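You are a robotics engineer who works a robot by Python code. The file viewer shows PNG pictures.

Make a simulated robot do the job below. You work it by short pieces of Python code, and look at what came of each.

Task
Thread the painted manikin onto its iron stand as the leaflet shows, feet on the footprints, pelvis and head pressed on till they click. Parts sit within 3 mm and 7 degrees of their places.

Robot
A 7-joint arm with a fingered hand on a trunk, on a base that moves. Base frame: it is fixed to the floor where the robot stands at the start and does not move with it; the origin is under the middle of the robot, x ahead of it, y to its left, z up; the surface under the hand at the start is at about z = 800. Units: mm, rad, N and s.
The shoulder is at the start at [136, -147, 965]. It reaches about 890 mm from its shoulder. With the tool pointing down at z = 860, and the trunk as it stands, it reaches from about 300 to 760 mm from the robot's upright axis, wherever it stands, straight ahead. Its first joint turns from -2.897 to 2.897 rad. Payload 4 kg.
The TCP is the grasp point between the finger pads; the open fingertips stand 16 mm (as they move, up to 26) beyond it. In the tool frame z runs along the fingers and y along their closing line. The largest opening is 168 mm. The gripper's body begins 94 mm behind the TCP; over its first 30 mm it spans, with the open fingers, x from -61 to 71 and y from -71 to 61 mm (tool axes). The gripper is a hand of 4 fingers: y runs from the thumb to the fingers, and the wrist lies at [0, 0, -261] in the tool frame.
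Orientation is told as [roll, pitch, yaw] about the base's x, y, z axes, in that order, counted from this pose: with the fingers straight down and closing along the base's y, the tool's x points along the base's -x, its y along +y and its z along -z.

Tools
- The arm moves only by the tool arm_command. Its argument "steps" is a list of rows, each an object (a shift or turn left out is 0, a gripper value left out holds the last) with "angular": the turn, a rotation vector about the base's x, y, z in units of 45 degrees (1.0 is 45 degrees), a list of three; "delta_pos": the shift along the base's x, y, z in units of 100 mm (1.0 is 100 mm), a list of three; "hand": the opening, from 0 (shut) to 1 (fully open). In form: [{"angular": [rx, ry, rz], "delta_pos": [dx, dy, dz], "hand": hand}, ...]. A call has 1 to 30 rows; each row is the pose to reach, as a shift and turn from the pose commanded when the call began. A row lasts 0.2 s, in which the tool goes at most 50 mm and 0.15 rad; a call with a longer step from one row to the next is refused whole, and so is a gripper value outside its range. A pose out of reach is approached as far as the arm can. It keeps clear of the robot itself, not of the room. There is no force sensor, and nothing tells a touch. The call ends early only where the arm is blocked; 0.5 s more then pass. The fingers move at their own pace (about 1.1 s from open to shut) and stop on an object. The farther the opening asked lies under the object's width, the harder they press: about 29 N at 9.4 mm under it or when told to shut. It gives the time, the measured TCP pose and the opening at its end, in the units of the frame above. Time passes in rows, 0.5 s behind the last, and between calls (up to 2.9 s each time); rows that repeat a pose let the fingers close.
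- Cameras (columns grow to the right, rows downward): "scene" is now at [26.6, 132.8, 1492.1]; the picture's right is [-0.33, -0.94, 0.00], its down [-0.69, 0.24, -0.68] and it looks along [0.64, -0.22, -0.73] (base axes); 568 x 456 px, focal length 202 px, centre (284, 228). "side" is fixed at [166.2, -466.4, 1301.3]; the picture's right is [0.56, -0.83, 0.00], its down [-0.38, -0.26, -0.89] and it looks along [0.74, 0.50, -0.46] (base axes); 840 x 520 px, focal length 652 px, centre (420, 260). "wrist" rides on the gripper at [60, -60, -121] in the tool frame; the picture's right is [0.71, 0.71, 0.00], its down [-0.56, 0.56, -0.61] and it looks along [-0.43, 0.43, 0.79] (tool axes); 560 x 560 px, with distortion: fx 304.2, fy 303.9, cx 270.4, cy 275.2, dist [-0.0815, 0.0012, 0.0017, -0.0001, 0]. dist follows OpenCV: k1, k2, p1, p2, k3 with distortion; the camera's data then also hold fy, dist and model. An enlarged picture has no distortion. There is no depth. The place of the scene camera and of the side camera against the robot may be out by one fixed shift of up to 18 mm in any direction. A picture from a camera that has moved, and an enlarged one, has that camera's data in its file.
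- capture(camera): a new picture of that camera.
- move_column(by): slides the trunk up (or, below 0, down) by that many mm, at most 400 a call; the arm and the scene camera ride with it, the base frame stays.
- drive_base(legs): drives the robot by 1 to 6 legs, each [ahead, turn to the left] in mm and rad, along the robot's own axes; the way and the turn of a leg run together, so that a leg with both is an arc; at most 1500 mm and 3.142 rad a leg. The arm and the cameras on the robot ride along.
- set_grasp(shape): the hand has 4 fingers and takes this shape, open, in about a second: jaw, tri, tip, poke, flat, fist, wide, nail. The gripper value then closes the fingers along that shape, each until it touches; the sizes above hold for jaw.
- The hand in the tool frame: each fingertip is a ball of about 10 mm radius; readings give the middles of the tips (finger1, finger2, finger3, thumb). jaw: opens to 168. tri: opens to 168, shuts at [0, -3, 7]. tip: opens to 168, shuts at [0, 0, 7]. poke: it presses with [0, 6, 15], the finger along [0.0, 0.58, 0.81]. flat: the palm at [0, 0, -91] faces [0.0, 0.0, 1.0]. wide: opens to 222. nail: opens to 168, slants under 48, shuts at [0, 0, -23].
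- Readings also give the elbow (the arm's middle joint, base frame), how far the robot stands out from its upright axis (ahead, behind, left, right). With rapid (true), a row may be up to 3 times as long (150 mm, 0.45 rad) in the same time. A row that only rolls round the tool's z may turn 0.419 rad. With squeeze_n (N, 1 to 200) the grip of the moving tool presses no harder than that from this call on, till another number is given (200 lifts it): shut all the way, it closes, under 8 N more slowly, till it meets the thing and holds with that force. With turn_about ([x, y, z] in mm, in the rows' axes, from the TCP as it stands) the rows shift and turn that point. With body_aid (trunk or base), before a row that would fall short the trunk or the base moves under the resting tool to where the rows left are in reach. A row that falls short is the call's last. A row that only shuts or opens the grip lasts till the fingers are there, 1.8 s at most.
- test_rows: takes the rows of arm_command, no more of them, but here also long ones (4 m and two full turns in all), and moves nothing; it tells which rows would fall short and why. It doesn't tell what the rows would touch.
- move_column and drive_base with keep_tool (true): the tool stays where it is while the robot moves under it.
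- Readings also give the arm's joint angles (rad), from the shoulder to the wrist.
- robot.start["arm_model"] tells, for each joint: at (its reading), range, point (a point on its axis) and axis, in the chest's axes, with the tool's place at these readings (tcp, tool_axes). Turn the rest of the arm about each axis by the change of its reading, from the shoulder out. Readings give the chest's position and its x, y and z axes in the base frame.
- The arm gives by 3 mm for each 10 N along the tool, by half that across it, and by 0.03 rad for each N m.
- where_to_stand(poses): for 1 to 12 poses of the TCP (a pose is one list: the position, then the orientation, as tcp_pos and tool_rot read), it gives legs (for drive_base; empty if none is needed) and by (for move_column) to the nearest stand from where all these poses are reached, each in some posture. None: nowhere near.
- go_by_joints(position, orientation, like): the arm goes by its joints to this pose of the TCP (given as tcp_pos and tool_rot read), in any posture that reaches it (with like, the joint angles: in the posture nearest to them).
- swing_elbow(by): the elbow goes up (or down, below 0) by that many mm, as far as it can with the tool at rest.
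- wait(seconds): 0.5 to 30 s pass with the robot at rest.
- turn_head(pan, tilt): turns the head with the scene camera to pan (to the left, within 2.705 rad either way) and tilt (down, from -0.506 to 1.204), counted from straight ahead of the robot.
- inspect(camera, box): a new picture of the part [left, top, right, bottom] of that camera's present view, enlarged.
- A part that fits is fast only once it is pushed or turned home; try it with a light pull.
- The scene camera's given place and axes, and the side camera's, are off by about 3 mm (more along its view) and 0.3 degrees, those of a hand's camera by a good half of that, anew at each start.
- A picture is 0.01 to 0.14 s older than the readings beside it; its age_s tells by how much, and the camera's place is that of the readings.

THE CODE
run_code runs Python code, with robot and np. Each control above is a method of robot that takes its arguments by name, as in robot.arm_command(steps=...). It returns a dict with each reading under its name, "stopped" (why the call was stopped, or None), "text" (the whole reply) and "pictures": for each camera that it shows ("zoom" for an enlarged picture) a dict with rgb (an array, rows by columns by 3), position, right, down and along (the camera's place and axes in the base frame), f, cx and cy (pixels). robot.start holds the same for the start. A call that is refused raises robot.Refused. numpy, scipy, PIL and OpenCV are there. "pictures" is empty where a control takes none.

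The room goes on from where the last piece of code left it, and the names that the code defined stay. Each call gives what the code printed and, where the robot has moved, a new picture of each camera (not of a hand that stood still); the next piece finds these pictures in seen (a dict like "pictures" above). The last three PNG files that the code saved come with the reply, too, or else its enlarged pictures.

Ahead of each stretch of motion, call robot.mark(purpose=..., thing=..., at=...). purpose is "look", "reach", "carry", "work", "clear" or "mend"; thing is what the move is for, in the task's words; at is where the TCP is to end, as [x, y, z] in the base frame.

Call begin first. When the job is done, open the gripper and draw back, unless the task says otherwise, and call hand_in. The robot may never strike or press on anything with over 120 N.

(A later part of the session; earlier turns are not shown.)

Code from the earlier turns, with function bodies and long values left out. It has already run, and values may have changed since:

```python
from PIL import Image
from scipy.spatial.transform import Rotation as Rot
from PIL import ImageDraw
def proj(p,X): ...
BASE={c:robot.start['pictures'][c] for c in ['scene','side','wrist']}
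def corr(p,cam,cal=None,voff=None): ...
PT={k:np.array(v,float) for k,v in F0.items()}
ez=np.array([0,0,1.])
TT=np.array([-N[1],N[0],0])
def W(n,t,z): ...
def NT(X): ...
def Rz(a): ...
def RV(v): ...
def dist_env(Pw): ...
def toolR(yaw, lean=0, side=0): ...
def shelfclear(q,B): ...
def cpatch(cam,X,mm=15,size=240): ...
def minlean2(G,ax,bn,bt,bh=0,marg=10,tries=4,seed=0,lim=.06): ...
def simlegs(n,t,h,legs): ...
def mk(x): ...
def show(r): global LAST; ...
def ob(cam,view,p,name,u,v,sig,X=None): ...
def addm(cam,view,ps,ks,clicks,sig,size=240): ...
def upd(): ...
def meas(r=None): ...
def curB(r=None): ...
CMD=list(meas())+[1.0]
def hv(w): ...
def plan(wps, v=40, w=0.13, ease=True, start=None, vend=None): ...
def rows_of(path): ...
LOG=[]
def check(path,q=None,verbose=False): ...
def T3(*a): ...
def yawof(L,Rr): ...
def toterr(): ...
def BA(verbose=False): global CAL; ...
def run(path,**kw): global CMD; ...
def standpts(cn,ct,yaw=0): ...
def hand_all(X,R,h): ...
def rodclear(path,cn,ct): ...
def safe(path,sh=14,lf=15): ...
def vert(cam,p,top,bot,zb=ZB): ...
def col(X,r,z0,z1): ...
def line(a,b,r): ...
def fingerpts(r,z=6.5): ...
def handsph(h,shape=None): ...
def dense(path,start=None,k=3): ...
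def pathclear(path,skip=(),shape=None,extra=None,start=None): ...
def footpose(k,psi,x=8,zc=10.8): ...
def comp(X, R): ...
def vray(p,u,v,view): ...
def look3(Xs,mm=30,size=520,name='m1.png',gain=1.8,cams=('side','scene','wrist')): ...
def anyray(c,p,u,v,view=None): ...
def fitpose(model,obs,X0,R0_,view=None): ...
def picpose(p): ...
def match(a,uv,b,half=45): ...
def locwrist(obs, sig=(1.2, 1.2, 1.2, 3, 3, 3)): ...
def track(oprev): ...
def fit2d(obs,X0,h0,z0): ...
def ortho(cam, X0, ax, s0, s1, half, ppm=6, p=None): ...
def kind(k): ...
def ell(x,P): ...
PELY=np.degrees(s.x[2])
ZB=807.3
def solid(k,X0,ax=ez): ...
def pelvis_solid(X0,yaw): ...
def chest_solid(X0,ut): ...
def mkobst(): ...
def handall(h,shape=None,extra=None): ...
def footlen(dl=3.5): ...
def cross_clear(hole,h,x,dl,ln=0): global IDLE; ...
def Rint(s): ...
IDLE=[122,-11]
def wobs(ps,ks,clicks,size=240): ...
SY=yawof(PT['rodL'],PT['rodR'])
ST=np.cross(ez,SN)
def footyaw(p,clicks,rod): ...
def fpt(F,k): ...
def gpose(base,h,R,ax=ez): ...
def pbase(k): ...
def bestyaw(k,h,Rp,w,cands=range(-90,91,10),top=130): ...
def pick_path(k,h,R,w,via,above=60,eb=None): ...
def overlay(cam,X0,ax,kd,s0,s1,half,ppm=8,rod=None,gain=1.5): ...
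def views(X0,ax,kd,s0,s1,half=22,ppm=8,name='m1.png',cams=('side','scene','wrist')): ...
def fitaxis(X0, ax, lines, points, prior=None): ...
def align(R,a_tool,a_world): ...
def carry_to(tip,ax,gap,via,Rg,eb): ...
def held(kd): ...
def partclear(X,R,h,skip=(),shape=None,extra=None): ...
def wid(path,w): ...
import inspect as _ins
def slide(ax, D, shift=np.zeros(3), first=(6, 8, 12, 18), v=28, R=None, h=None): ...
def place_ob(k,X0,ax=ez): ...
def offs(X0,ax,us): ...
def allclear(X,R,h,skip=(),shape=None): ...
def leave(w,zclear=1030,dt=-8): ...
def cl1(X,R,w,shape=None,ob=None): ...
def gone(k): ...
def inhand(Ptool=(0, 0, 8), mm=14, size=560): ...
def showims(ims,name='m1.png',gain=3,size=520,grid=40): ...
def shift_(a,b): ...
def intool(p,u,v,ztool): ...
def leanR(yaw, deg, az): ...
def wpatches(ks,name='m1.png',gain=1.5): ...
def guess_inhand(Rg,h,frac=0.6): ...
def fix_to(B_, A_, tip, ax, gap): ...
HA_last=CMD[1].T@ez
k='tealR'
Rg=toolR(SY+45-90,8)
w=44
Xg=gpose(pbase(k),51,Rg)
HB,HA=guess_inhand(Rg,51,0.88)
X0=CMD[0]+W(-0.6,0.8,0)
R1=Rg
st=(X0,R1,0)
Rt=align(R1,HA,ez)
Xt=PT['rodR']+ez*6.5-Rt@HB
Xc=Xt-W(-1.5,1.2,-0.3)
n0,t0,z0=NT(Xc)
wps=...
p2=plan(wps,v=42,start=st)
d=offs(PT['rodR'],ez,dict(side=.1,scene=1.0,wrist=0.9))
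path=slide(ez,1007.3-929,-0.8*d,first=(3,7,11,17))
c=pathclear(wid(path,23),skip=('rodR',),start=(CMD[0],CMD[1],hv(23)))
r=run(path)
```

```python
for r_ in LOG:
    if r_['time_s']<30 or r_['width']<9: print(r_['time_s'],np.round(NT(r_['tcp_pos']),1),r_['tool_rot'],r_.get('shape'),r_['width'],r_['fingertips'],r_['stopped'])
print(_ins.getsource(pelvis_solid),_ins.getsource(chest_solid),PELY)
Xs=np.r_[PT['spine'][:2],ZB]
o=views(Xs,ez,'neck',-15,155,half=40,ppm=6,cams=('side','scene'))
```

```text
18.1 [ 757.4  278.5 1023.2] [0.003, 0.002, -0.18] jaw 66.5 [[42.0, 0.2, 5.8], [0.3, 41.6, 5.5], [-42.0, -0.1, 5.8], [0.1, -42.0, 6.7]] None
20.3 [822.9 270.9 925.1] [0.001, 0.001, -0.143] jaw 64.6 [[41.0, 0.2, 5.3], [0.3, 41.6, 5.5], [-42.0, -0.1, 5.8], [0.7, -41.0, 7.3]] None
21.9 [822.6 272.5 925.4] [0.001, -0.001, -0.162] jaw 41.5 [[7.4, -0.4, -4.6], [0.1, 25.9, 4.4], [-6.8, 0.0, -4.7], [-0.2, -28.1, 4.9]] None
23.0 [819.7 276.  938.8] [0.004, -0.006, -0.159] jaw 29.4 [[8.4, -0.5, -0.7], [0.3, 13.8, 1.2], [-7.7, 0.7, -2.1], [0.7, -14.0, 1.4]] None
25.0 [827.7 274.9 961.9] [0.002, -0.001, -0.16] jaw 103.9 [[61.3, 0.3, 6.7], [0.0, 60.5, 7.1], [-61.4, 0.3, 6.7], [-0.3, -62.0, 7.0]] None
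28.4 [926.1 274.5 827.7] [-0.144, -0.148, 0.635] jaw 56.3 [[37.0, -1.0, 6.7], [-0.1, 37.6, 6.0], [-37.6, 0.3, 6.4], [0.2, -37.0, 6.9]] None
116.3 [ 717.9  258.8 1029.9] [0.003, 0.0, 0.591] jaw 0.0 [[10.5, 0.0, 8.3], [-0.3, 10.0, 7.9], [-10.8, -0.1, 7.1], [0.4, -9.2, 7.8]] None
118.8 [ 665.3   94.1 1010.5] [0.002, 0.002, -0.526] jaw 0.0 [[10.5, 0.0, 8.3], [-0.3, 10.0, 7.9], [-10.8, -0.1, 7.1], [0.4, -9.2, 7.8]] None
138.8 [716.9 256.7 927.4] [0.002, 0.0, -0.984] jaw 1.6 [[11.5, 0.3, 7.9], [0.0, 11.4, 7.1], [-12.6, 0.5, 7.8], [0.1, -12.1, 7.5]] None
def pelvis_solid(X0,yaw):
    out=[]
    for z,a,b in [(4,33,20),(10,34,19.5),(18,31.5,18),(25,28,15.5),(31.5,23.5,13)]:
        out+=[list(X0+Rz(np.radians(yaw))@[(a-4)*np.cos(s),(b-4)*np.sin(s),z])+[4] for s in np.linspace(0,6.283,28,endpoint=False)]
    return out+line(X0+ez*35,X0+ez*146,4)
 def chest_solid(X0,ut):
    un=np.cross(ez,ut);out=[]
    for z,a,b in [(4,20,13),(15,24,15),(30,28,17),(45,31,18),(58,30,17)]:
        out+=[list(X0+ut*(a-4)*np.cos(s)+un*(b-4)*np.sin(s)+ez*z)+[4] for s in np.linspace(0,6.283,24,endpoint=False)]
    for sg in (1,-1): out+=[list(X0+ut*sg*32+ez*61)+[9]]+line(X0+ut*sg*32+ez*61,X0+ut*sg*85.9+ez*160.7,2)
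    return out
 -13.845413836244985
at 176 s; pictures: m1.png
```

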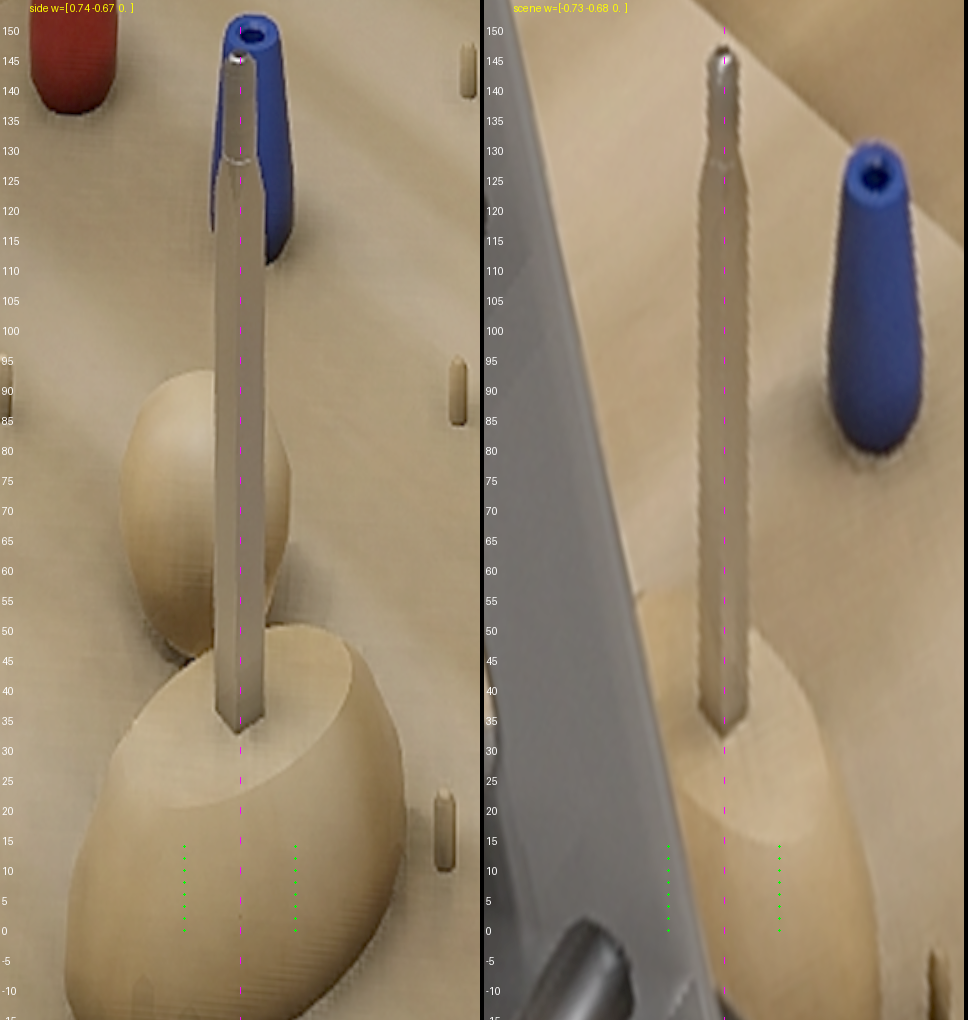

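```python
Xs=np.r_[PT['spine'][:2],ZB]
pS=cpatch('side',Xs+ez*20,48,960);im=Image.fromarray(np.clip(pS['rgb']*1.6,0,255).astype(np.uint8));dr=ImageDraw.Draw(im);pc=corr(pS,'side')
def ell(X0,R,a,b,z,n=48): return np.array([X0+R@[a*np.cos(s),b*np.sin(s),z] for s in np.linspace(0,2*np.pi,n,endpoint=False)])
Rp=Rz(np.radians(PELY))
for a,b,z,c in [(23.5,13,36,'red'),(31,18,0,'lime'),(34,19.7,9,'cyan')]:
    for u in proj(pc,ell(Xs,Rp,a,b,z)): dr.ellipse([u[0]-1.5,u[1]-1.5,u[0]+1.5,u[1]+1.5],fill=c)
im.save('m1.png')
```

```text
at 176 s; pictures: m1.png
```

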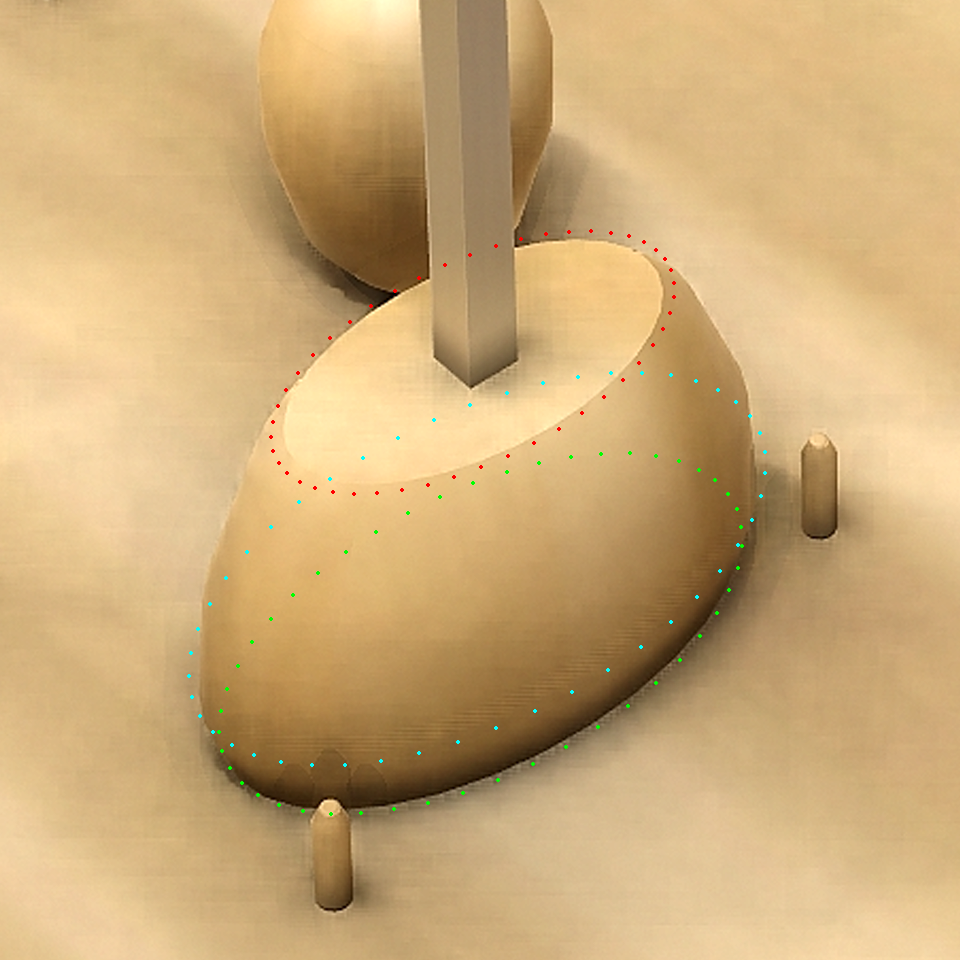

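```python
PELM=[(0,30.7,17.0),(9,32.8,18.3),(36,22,12)]
place_ob('tealR',PT['baseR']+ez*94)
RT_P=toolR(SY,0,0);RT_P=RV(-ST*np.radians(8))@RT_P      # tool at the stand, wrist leaned toward the robot
Rg=Rz(np.radians(PELY-(SY+90)))@RT_P
print('tool y on the board',np.degrees(np.arctan2(Rg[1,1],Rg[0,1])),'lean dir',NT(-Rg[:,2]))
Xg=Xs+ez*60-Rg[:,2]*7.5
st,wps=leave(38,1035,-4)
Rm=leanR(-80,7,135);Xm=W(655,45,1035)
wps+=[(W(708,200,1045),leanR(-62,7,170),hv(60)),(Xm,Rm,hv(110))]
p2=plan(wps,v=42,start=st)
print([np.round(NT(p[0])).tolist() for p in p2])
safe(p2);c=pathclear(p2,skip=('tealRp',),start=st);assert c>2
SHAPE='tip';st2=(Xm,Rm,1.0);print(partclear(Xm,Rm,1.0),dist_env(handsph(1.0)@Rm.T+Xm))
Xc=Xg-W(-1.5,-1,0)
p3=plan([(W(590,-35,1015),leanR(-98,8,95),hv(70)),(Xc+ez*95,Rg,hv(36)),(Xc+ez*40,Rg,hv(30)),(Xc,Rg,hv(30))],v=38,start=st2)
print([np.round(NT(p[0])).tolist() for p in p3])
safe(p3);c=pathclear(p3,start=st2);SHAPE='jaw'
print(NT(Xg))
```

```text
tool y on the board -13.845413836244983 lean dir [0.01 0.14 0.99]
[[716.0, 256.0, 1009.0], [713.0, 240.0, 1040.0], [708.0, 201.0, 1045.0], [700.0, 162.0, 1045.0], [688.0, 124.0, 1044.0], [674.0, 86.0, 1041.0], [661.0, 57.0, 1037.0], [655.0, 45.0, 1035.0]]
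rows 8 shelf 59 leaflet 47 ikerr 0.0 q [ 0.48 -0.24  0.01  1.95  0.13  1.07 -0.7 ]
parts clear 5.4 tealLp [716, 256, 996]
(89.4, 'chest') (np.float64(234.48856343839356), np.float64(65.96358545048258))
[[644.0, 31.0, 1034.0], [622.0, 5.0, 1030.0], [601.0, -22.0, 1021.0], [581.0, -46.0, 1007.0], [564.0, -65.0, 984.0], [561.0, -69.0, 950.0], [561.0, -69.0, 915.0], [561.0, -69.0, 887.0], [561.0, -69.0, 875.0]]
rows 9 shelf 101 leaflet 52 ikerr 0.1 q [ 0.67 -0.15  0.29  2.25  0.15  0.53 -0.53]
parts clear 8.1 pelvis [561, -69, 875]
[559.78 -70.   874.73]
at 176 s; pictures: none, as the robot has not moved
```

```python
robot.mark(purpose='clear',thing='second teal thigh',at=[float(x) for x in wps[0][0]])
r=run([st],squeeze_n=20)
robot.mark(purpose='reach',thing='pelvis',at=[float(x) for x in Xg])
r=run(p2)
r=robot.set_grasp(shape='tip');show(r);CMD[2]=1.0;SHAPE='tip'
r=run(p3)
ps,ks=wpatches(['neck','handR','handL','head','blueL','redR','blueR','redL','pegA'])
o=views(Xs,ez,'neck',20,155,half=35,ppm=6,name='m2.png')
look3(PT['baseR']+ez*100+TT*19,100,520,'m3.png',cams=('side',))
```

```text
t 177.0 stop None tcp [746.0, 139.7, 990.7] nt [714.52 255.93 990.7 ] rot [0.094, -0.079, -0.99] w 39.2
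 q [0.211, -0.396, 0.148, 1.936, 0.024, 0.935, -0.593] base [160.2, 213.8, -0.17] chest [158.5, 211.9, 1107.3] trunk [-590.0, 0.0]
 tips [[28.6, 0.2, 6.7], [0.0, 28.6, 6.4], [-29.0, -0.1, 6.5], [-0.1, -29.7, 6.2]]
 err nt [-1.52 -0.49  1.61] rot(mrad) [ 5.52  0.31 -2.13]
t 179.3 stop None tcp [652.5, -60.8, 1033.2] nt [ 653.9    43.16 1033.2 ] rot [0.058, -0.107, -1.399] w 111.3
 q [0.482, -0.232, -0.005, 1.963, 0.119, 1.073, -0.702] base [160.2, 213.8, -0.168] chest [158.6, 211.8, 1107.3] trunk [-590.0, 0.0]
 tips [[65.0, -0.3, 7.7], [0.8, 65.2, 7.2], [-64.0, -0.1, 7.5], [0.0, -65.1, 7.5]]
 err nt [-1.1  -1.84 -1.8 ] rot(mrad) [ 4.12 -3.23  0.69]
t 180.2 stop None tcp [652.6, -60.6, 1033.4] nt [ 653.97   43.38 1033.4 ] rot [0.058, -0.107, -1.399] w 167.9
 q [0.48, -0.232, -0.005, 1.963, 0.119, 1.073, -0.702] base [160.2, 213.8, -0.168] chest [158.5, 211.9, 1107.3] trunk [-590.0, 0.0]
 tips [[118.6, 0.1, -8.1], [0.2, 93.2, 6.7], [-119.2, 0.4, -9.7], [-0.5, -93.1, 7.0]]
t 182.5 stop None tcp [541.3, -156.7, 874.7] nt [559.27 -69.12 874.7 ] rot [0.007, -0.137, -1.814] w 34.5
 q [0.672, -0.141, 0.278, 2.265, 0.141, 0.531, -0.534] base [160.2, 213.8, -0.168] chest [159.4, 212.3, 1106.3] trunk [-590.0, 0.0]
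 tips [[124.1, -0.7, -12.8], [0.2, 25.6, 5.6], [-123.6, -0.2, -11.5], [-0.2, -24.5, 6.5]]
 err nt [-2.01 -0.12 -0.03] rot(mrad) [ 2.04 -7.13 -0.59]
at 183 s; pictures: scene, wrist, side, m1.png, m2.png, m3.png
```

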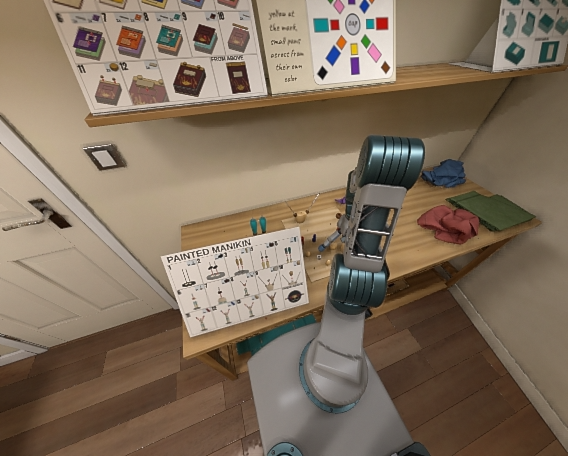

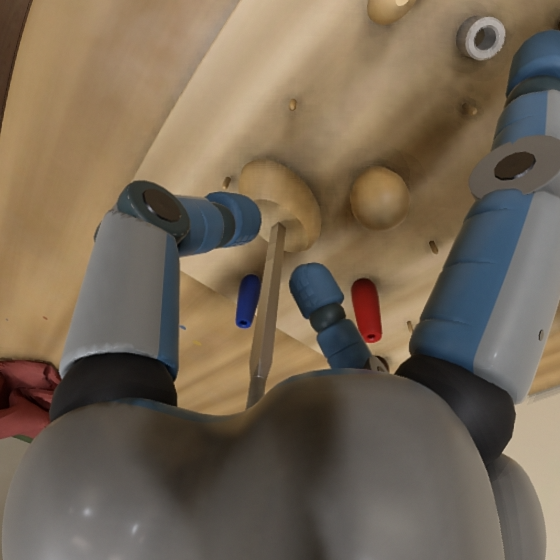

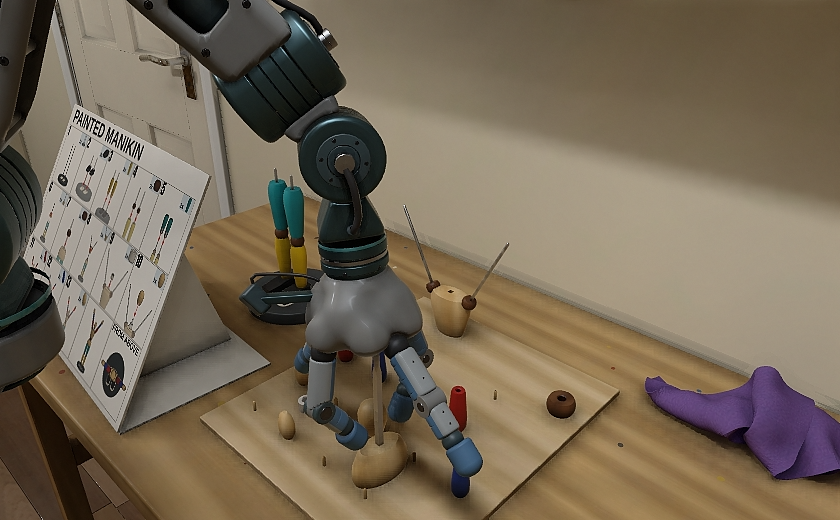

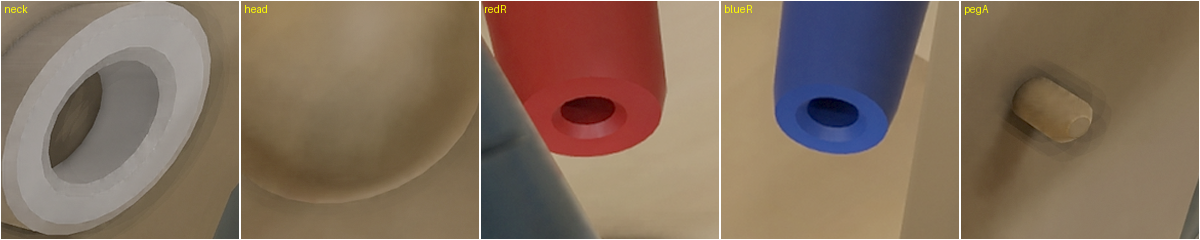

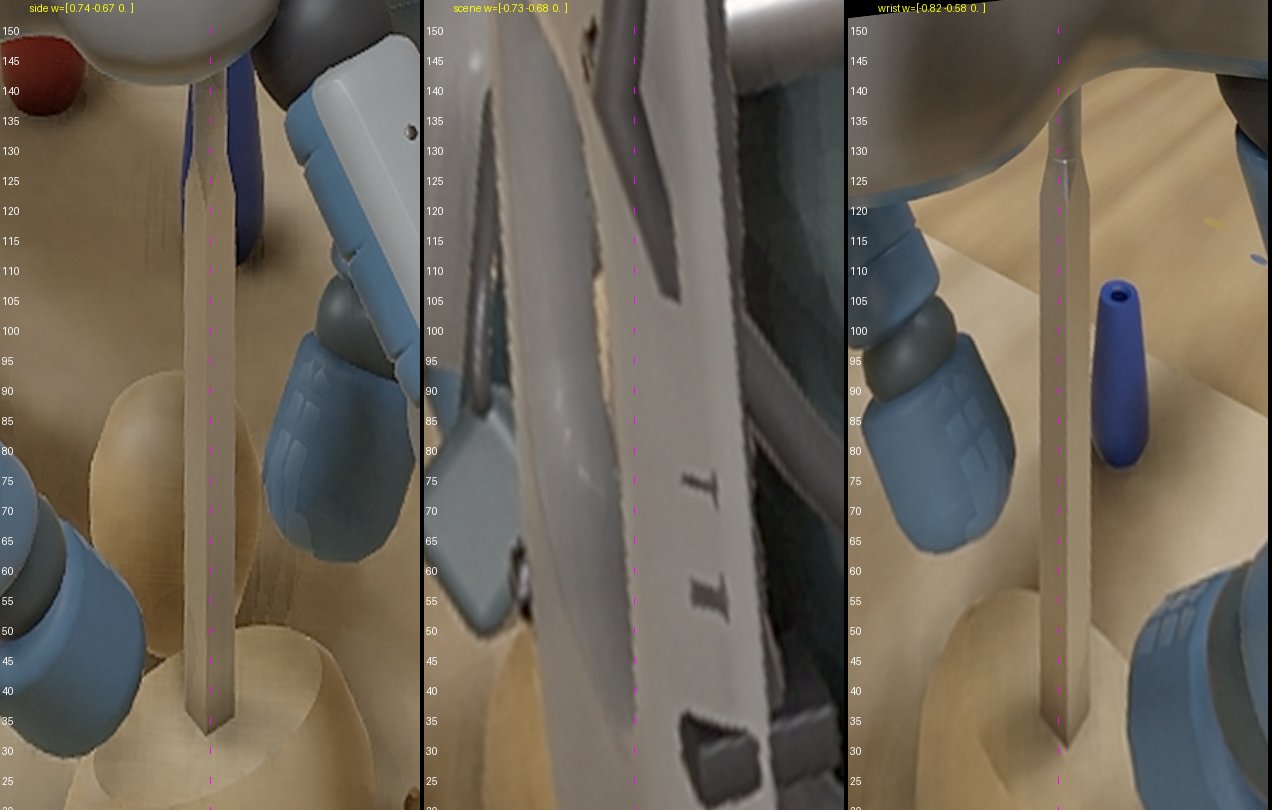

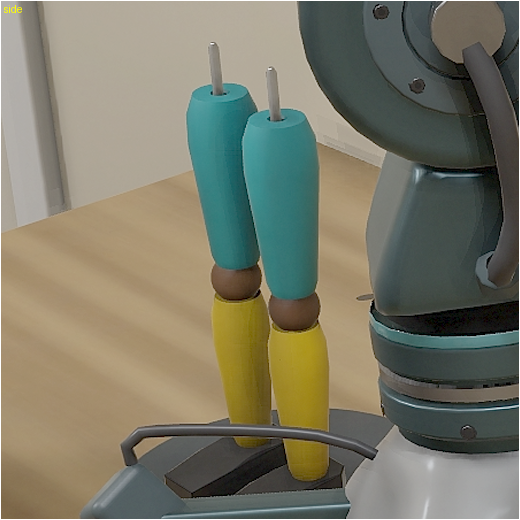

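```python
Xw,Rw,x,e=locwrist(wobs(ps,ks,dict(neck=(108,117),redR=(589,117),blueR=(832,117),pegA=(1078,124))))
print(NT(Xw),NT(Xw-CMD[0]),np.round(x,1),e)
print('target-true',NT(Xg-Xw))
# project the fingertip middles in the side picture
pS=cpatch('side',Xs+ez*60,45,900);im=Image.fromarray(np.clip(pS['rgb']*1.6,0,255).astype(np.uint8));dr=ImageDraw.Draw(im);pc=corr(pS,'side')
for sg in (1,-1):
    c=Xw+Rw@np.array([0,sg*(25.3+4),6.5]);u=proj(pc,c);rr=12.5*pS['f']/np.linalg.norm(c-pc['position']);dr.ellipse([u[0]-rr,u[1]-rr,u[0]+rr,u[1]+rr],outline='red')
im.save('m1.png')
```

```text
[558.98 -68.88 875.03] [-2.31  0.12  0.3 ] [ 0.7  0.5  0.1 -1.5  0.8  0.4] [2.15 0.77 0.1  2.75]
target-true [ 0.81 -1.12 -0.3 ]
at 183 s; pictures: m1.png
```

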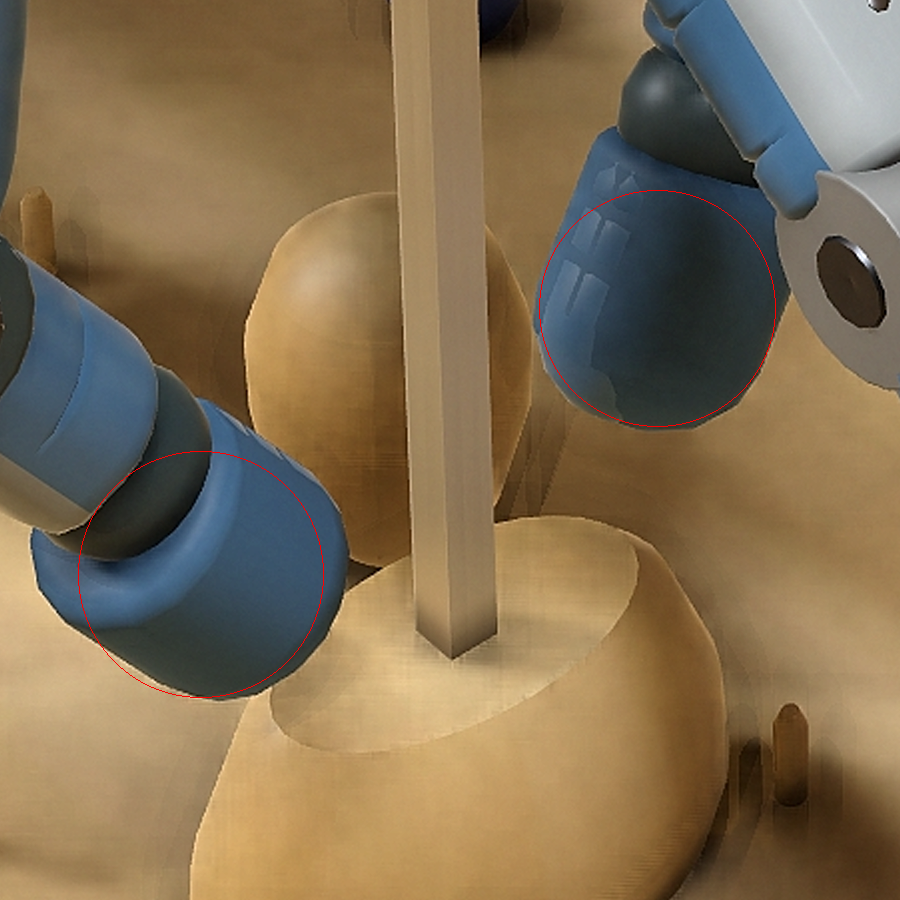

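```python
X0=CMD[0]+W(0.7,-1.0,0)
r=run([(X0,Rg,hv(16)),(X0,Rg,0)],squeeze_n=16)
o=views(Xs,ez,'neck',-15,155,half=35,ppm=5,name='m2.png',cams=('side','wrist'))
```

```text
t 184.3 stop None tcp [541.7, -157.4, 873.8] nt [559.78 -69.74 873.8 ] rot [0.002, -0.137, -1.817] w 3.3
 q [0.672, -0.141, 0.281, 2.262, 0.141, 0.529, -0.534] base [160.2, 213.8, -0.168] chest [159.5, 212.3, 1106.3] trunk [-590.0, 0.0]
 tips [[118.1, -0.1, -6.8], [-1.0, 9.7, 6.1], [-119.1, -0.4, -7.1], [-0.1, -8.9, 6.2]]
 err nt [-2.21  0.25 -0.93] rot(mrad) [ 2.45 -2.2  -4.28]
at 184 s; pictures: scene, wrist, side, m2.png
```

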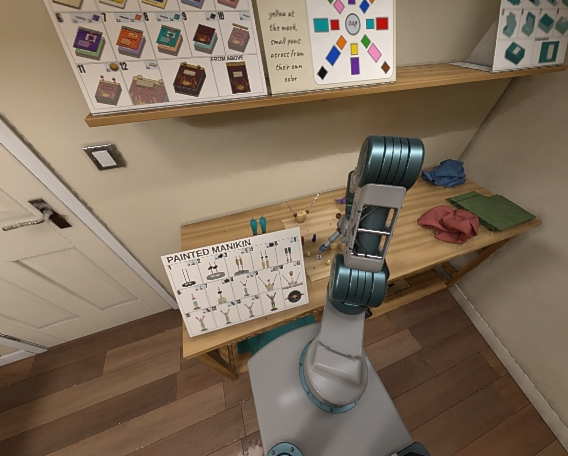

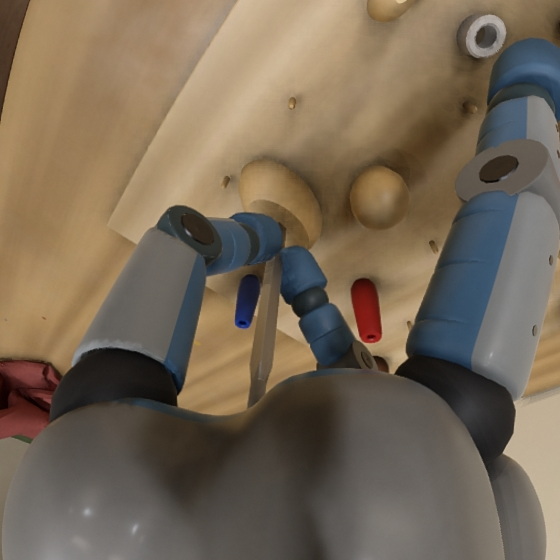

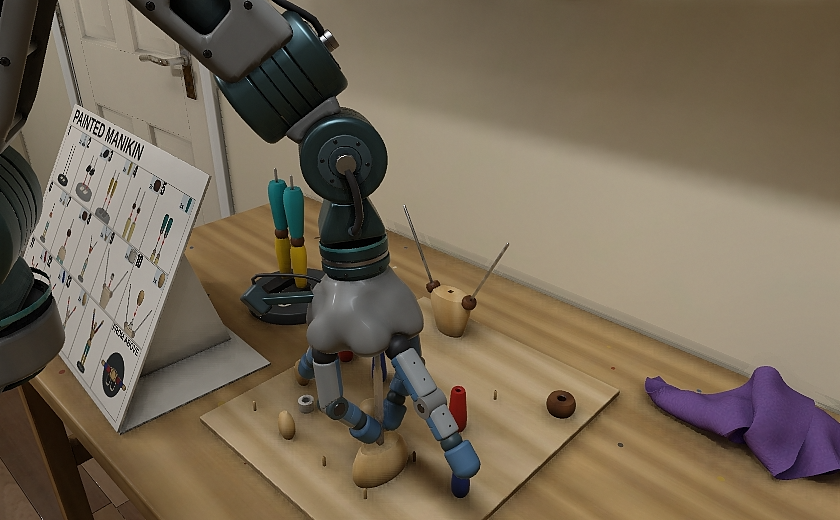

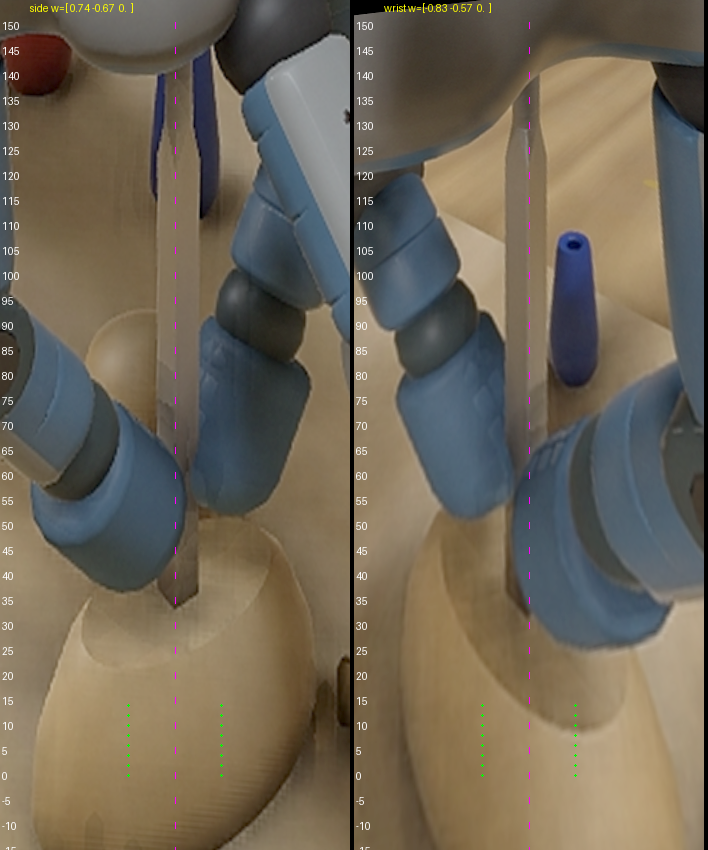

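```python
gone('pelvis')
robot.mark(purpose='carry',thing='pelvis',at=[float(x) for x in (PT['rodL']+PT['rodR'])/2+ez*73])
X0=CMD[0].copy()
r=run([(X0+ez*z,Rg,0) for z in (5,15,32,48)])
o=views(Xs+ez*48,ez,'neck',-25,155,half=35,ppm=5,name='m2.png',cams=('side','wrist'))
def pelov(cam,X0,R,mm=55,size=800,gain=1.6,cz=20):
    p=cpatch(cam,X0+R[:,2]*cz,mm,size);im=Image.fromarray(np.clip(p['rgb']*gain,0,255).astype(np.uint8));dr=ImageDraw.Draw(im);pc=corr(p,cam)
    for (z,a,b),c in zip(PELM,('lime','cyan','red')):
        for u in proj(pc,ell(X0,R,a,b,z)): dr.ellipse([u[0]-1.2,u[1]-1.2,u[0]+1.2,u[1]+1.2],fill=c)
    for sx,sy in ((1,1),(1,-1),(-1,1),(-1,-1)):
        for u in proj(pc,np.array([X0+R@[3*sx,3*sy,z] for z in range(36,124,4)])): dr.ellipse([u[0]-1,u[1]-1,u[0]+1,u[1]+1],fill='magenta')
    return im,p
def hcat(ims,name):
    M=Image.new('RGB',(sum(i.width for i in ims),max(i.height for i in ims)));x=0
    for i in ims: M.paste(i,(x,0));x+=i.width
    M.save(name)
hcat([pelov(c,Xs+ez*48,Rp,size=700)[0] for c in ('side','wrist')],'m1.png')
```

```text
t 185.6 stop None tcp [542.4, -156.6, 922.0] nt [560.34 -68.84 922.  ] rot [0.002, -0.137, -1.817] w 3.3
 q [0.668, -0.14, 0.145, 2.224, 0.159, 0.703, -0.562] base [160.2, 213.8, -0.168] chest [159.7, 212.2, 1106.3] trunk [-590.0, 0.0]
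 tips [[101.8, -0.3, 2.6], [-1.0, 9.7, 6.1], [-99.3, 0.0, 4.5], [-0.1, -8.9, 6.2]]
 err nt [-1.64  1.15 -0.73] rot(mrad) [ 2.45 -2.2  -4.28]
at 186 s; pictures: scene, wrist, side, m2.png, m1.png
```

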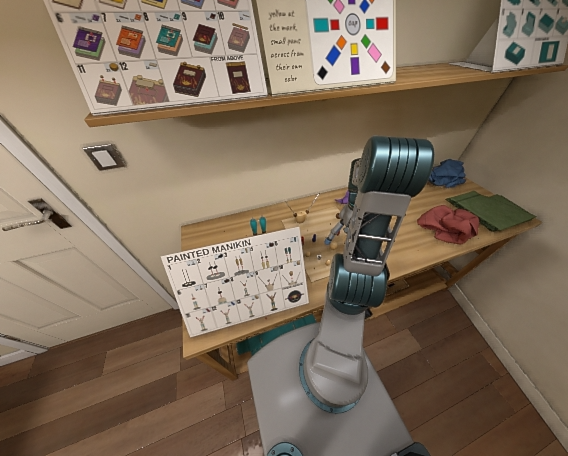

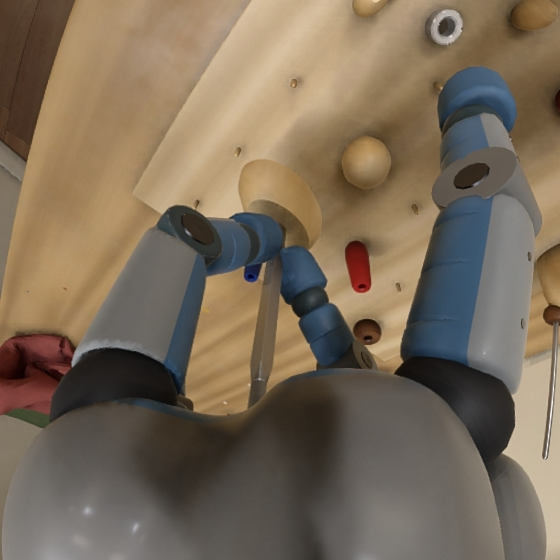

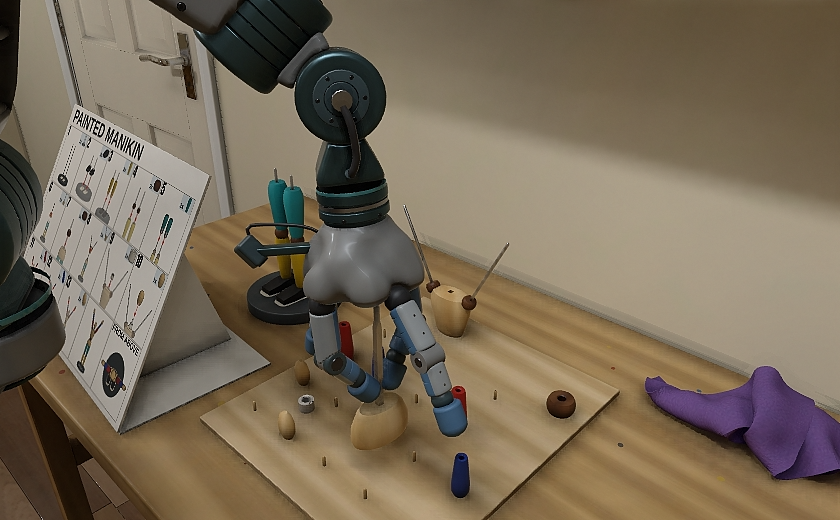

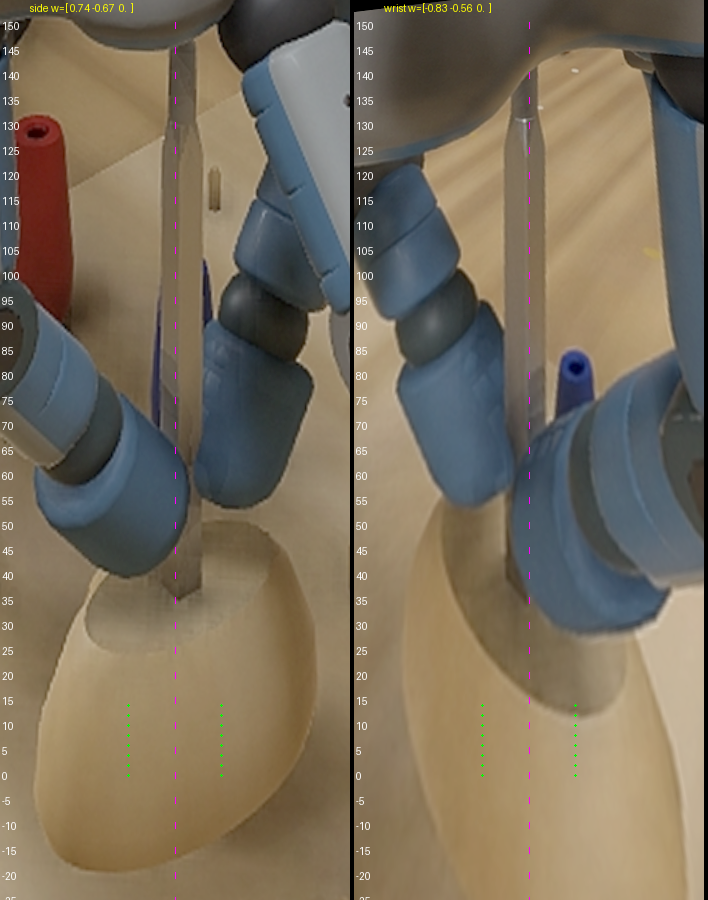

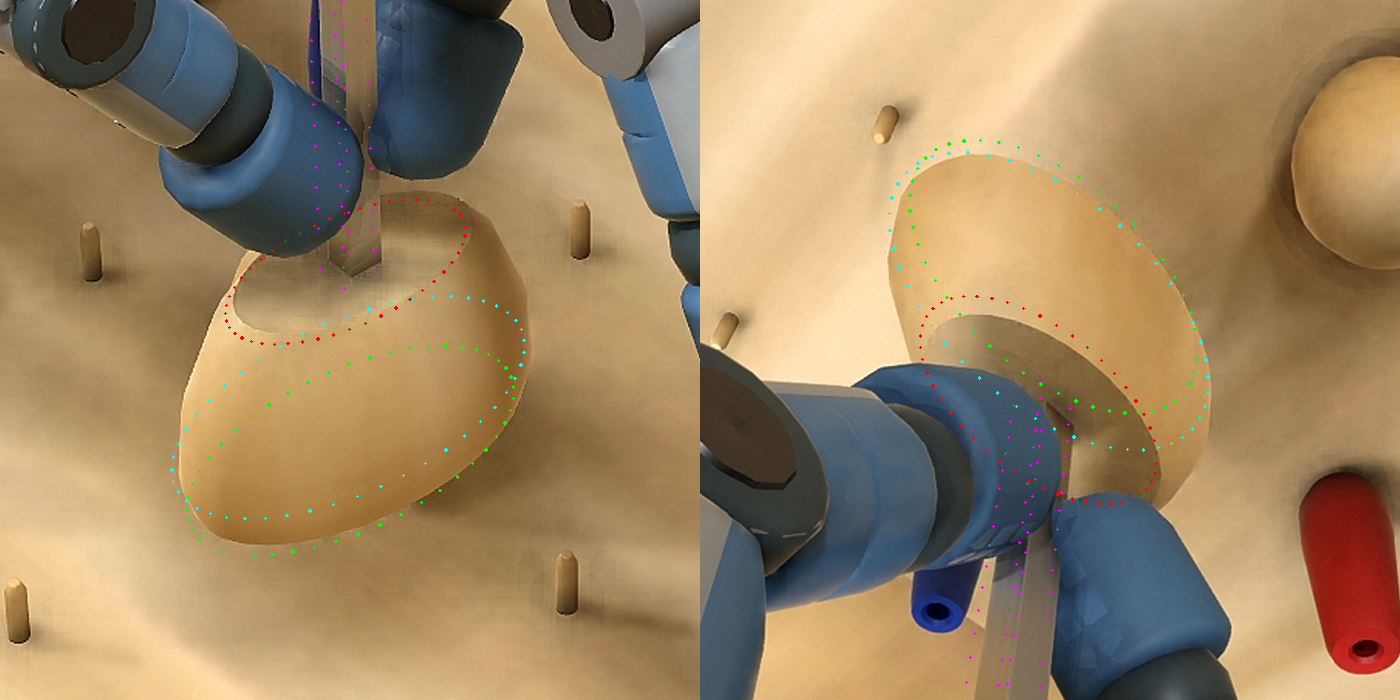

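```python
HB=Rg.T@(Xs-Xg-ez*0.5*0);HR=Rg.T@Rp;HA=HR[:,2];print(HB,HA)
MID=(PT['rodL']+PT['rodR'])/2
Rt=RT_P;Xt=MID+ez*7-Rt@HB;Xc=Xt-W(-1.5,0.5,-0.5)
n0,t0,z0=NT(Xc);X0=CMD[0].copy()
def rot_to(f): return RV(Rot.from_matrix(Rt@Rg.T).as_rotvec()*f)@Rg
wps=[(W(585,-45,985),rot_to(.15),0),(W(650,50,1055),rot_to(.5),0),(W(n0-12,t0-110,z0+10),rot_to(.85),0),(W(n0-2,t0-28,z0+7),Rt,0),(Xc,Rt,0)]
p2=plan(wps,v=36,w=0.11)
print([np.round(NT(p[0])).tolist() for p in p2])
pel=np.array([list(HB+HR@v[:3])+[v[3]] for v in np.array(pelvis_solid(np.zeros(3),0))[:140]])
safe(p2)
for idl in ([124,-12],[97,6]):
    IDLE[:]=idl;c=pathclear(wid(p2[:-1],3),extra=pel,start=(X0,Rg,hv(3)));assert c>2;safe(p2)
IDLE[:]=[122,-11]
r=run(p2)
RPS=Rz(np.radians(SY+90))
hcat([pelov(c,MID+ez*7,RPS,size=640,cz=12)[0] for c in ('side','scene','wrist')],'m1.png')
o=views(MID,ez,'neck',-25,155,half=45,ppm=5,name='m2.png')
```

```text
[ 8.35  0.   66.92] [-0.14 -0.   -0.99]
[[567.0, -65.0, 938.0], [577.0, -55.0, 967.0], [587.0, -42.0, 988.0], [599.0, -28.0, 1005.0], [611.0, -11.0, 1020.0], [624.0, 8.0, 1033.0], [636.0, 27.0, 1044.0], [648.0, 46.0, 1053.0], [659.0, 65.0, 1061.0], [671.0, 85.0, 1069.0], [682.0, 104.0, 1076.0], [692.0, 126.0, 1082.0], [701.0, 150.0, 1085.0], [706.0, 177.0, 1086.0], [710.0, 204.0, 1085.0], [714.0, 237.0, 1083.0], [716.0, 264.0, 1079.0], [716.0, 275.0, 1076.0]]
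rows 18 shelf 40 leaflet 8 ikerr 0.1 q [ 0.26 -0.55  0.09  1.71  0.12  1.21 -1.37]
Traceback (most recent call last):
  File "code157", line 10, in <module>
    safe(p2)
    ~~~~^^^^
  File "code44", line 13, in safe
    assert ms>=sh and ml>=lf and me<3,'unsafe'
           ^^^^^^^^^^^^^^^^^^^^^^^^^^
AssertionError: unsafe
at 186 s; pictures: none, as the robot has not moved
```

```python
wps=[(W(590,-58,985),rot_to(.15),0),(W(680,25,1058),rot_to(.55),0),(W(n0-2,t0-120,z0+10),rot_to(.9),0),(W(n0,t0-28,z0+7),Rt,0),(Xc,Rt,0)]
p2=plan(wps,v=36,w=0.11)
print([np.round(NT(p[0])).tolist() for p in p2])
for idl in ([104,2],[95,6]):
    IDLE[:]=idl;c=pathclear(wid(p2[:-1],3),extra=pel,start=(X0,Rg,hv(3)));assert c>2;safe(p2)
IDLE[:]=[122,-11];check(p2)
r=run(p2)
RPS=Rz(np.radians(SY+90))
hcat([pelov(c,MID+ez*7,RPS,size=640,cz=12)[0] for c in ('side','scene','wrist')],'m1.png')
o=views(MID,ez,'neck',-25,155,half=45,ppm=5,name='m2.png')
```

```text
[[568.0, -68.0, 939.0], [581.0, -63.0, 969.0], [594.0, -56.0, 990.0], [610.0, -46.0, 1007.0], [627.0, -34.0, 1021.0], [644.0, -19.0, 1034.0], [660.0, -3.0, 1044.0], [674.0, 14.0, 1053.0], [684.0, 33.0, 1061.0], [692.0, 52.0, 1068.0], [700.0, 74.0, 1074.0], [707.0, 99.0, 1080.0], [712.0, 128.0, 1084.0], [715.0, 163.0, 1086.0], [716.0, 199.0, 1085.0], [716.0, 235.0, 1083.0], [716.0, 263.0, 1079.0], [716.0, 275.0, 1076.0]]
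parts clear 9.6 rodL [716, 263, 1079]
rows 18 shelf 40 leaflet 38 ikerr 0.2 q [ 0.27 -0.56  0.1   1.7   0.12  1.21 -1.37]
parts clear 9.6 rodL [716, 263, 1079]
rows 18 shelf 40 leaflet 47 ikerr 0.2 q [ 0.27 -0.56  0.1   1.7   0.12  1.21 -1.37]
rows 18 min shelf (40, 'j6') min leaflet (19, 'fing') max ik err 0.2 q end [ 0.27 -0.56  0.1   1.7   0.12  1.21 -1.37]
t 189.8 stop None tcp [749.6, 160.1, 1074.1] nt [ 714.84  276.64 1074.1 ] rot [0.005, -0.142, -0.201] w 3.3
 q [0.248, -0.534, 0.084, 1.723, 0.108, 1.196, -1.36] base [160.2, 213.8, -0.168] chest [159.6, 212.4, 1106.3] trunk [-590.0, 0.0]
 tips [[98.5, -0.3, 4.8], [-1.0, 9.7, 6.1], [-97.7, -0.6, 4.7], [-0.1, -8.9, 6.2]]
 err nt [-1.59  1.27 -1.5 ] rot(mrad) [ 4.85 -2.57 -1.88]
at 190 s; pictures: scene, wrist, side, m1.png, m2.png
```

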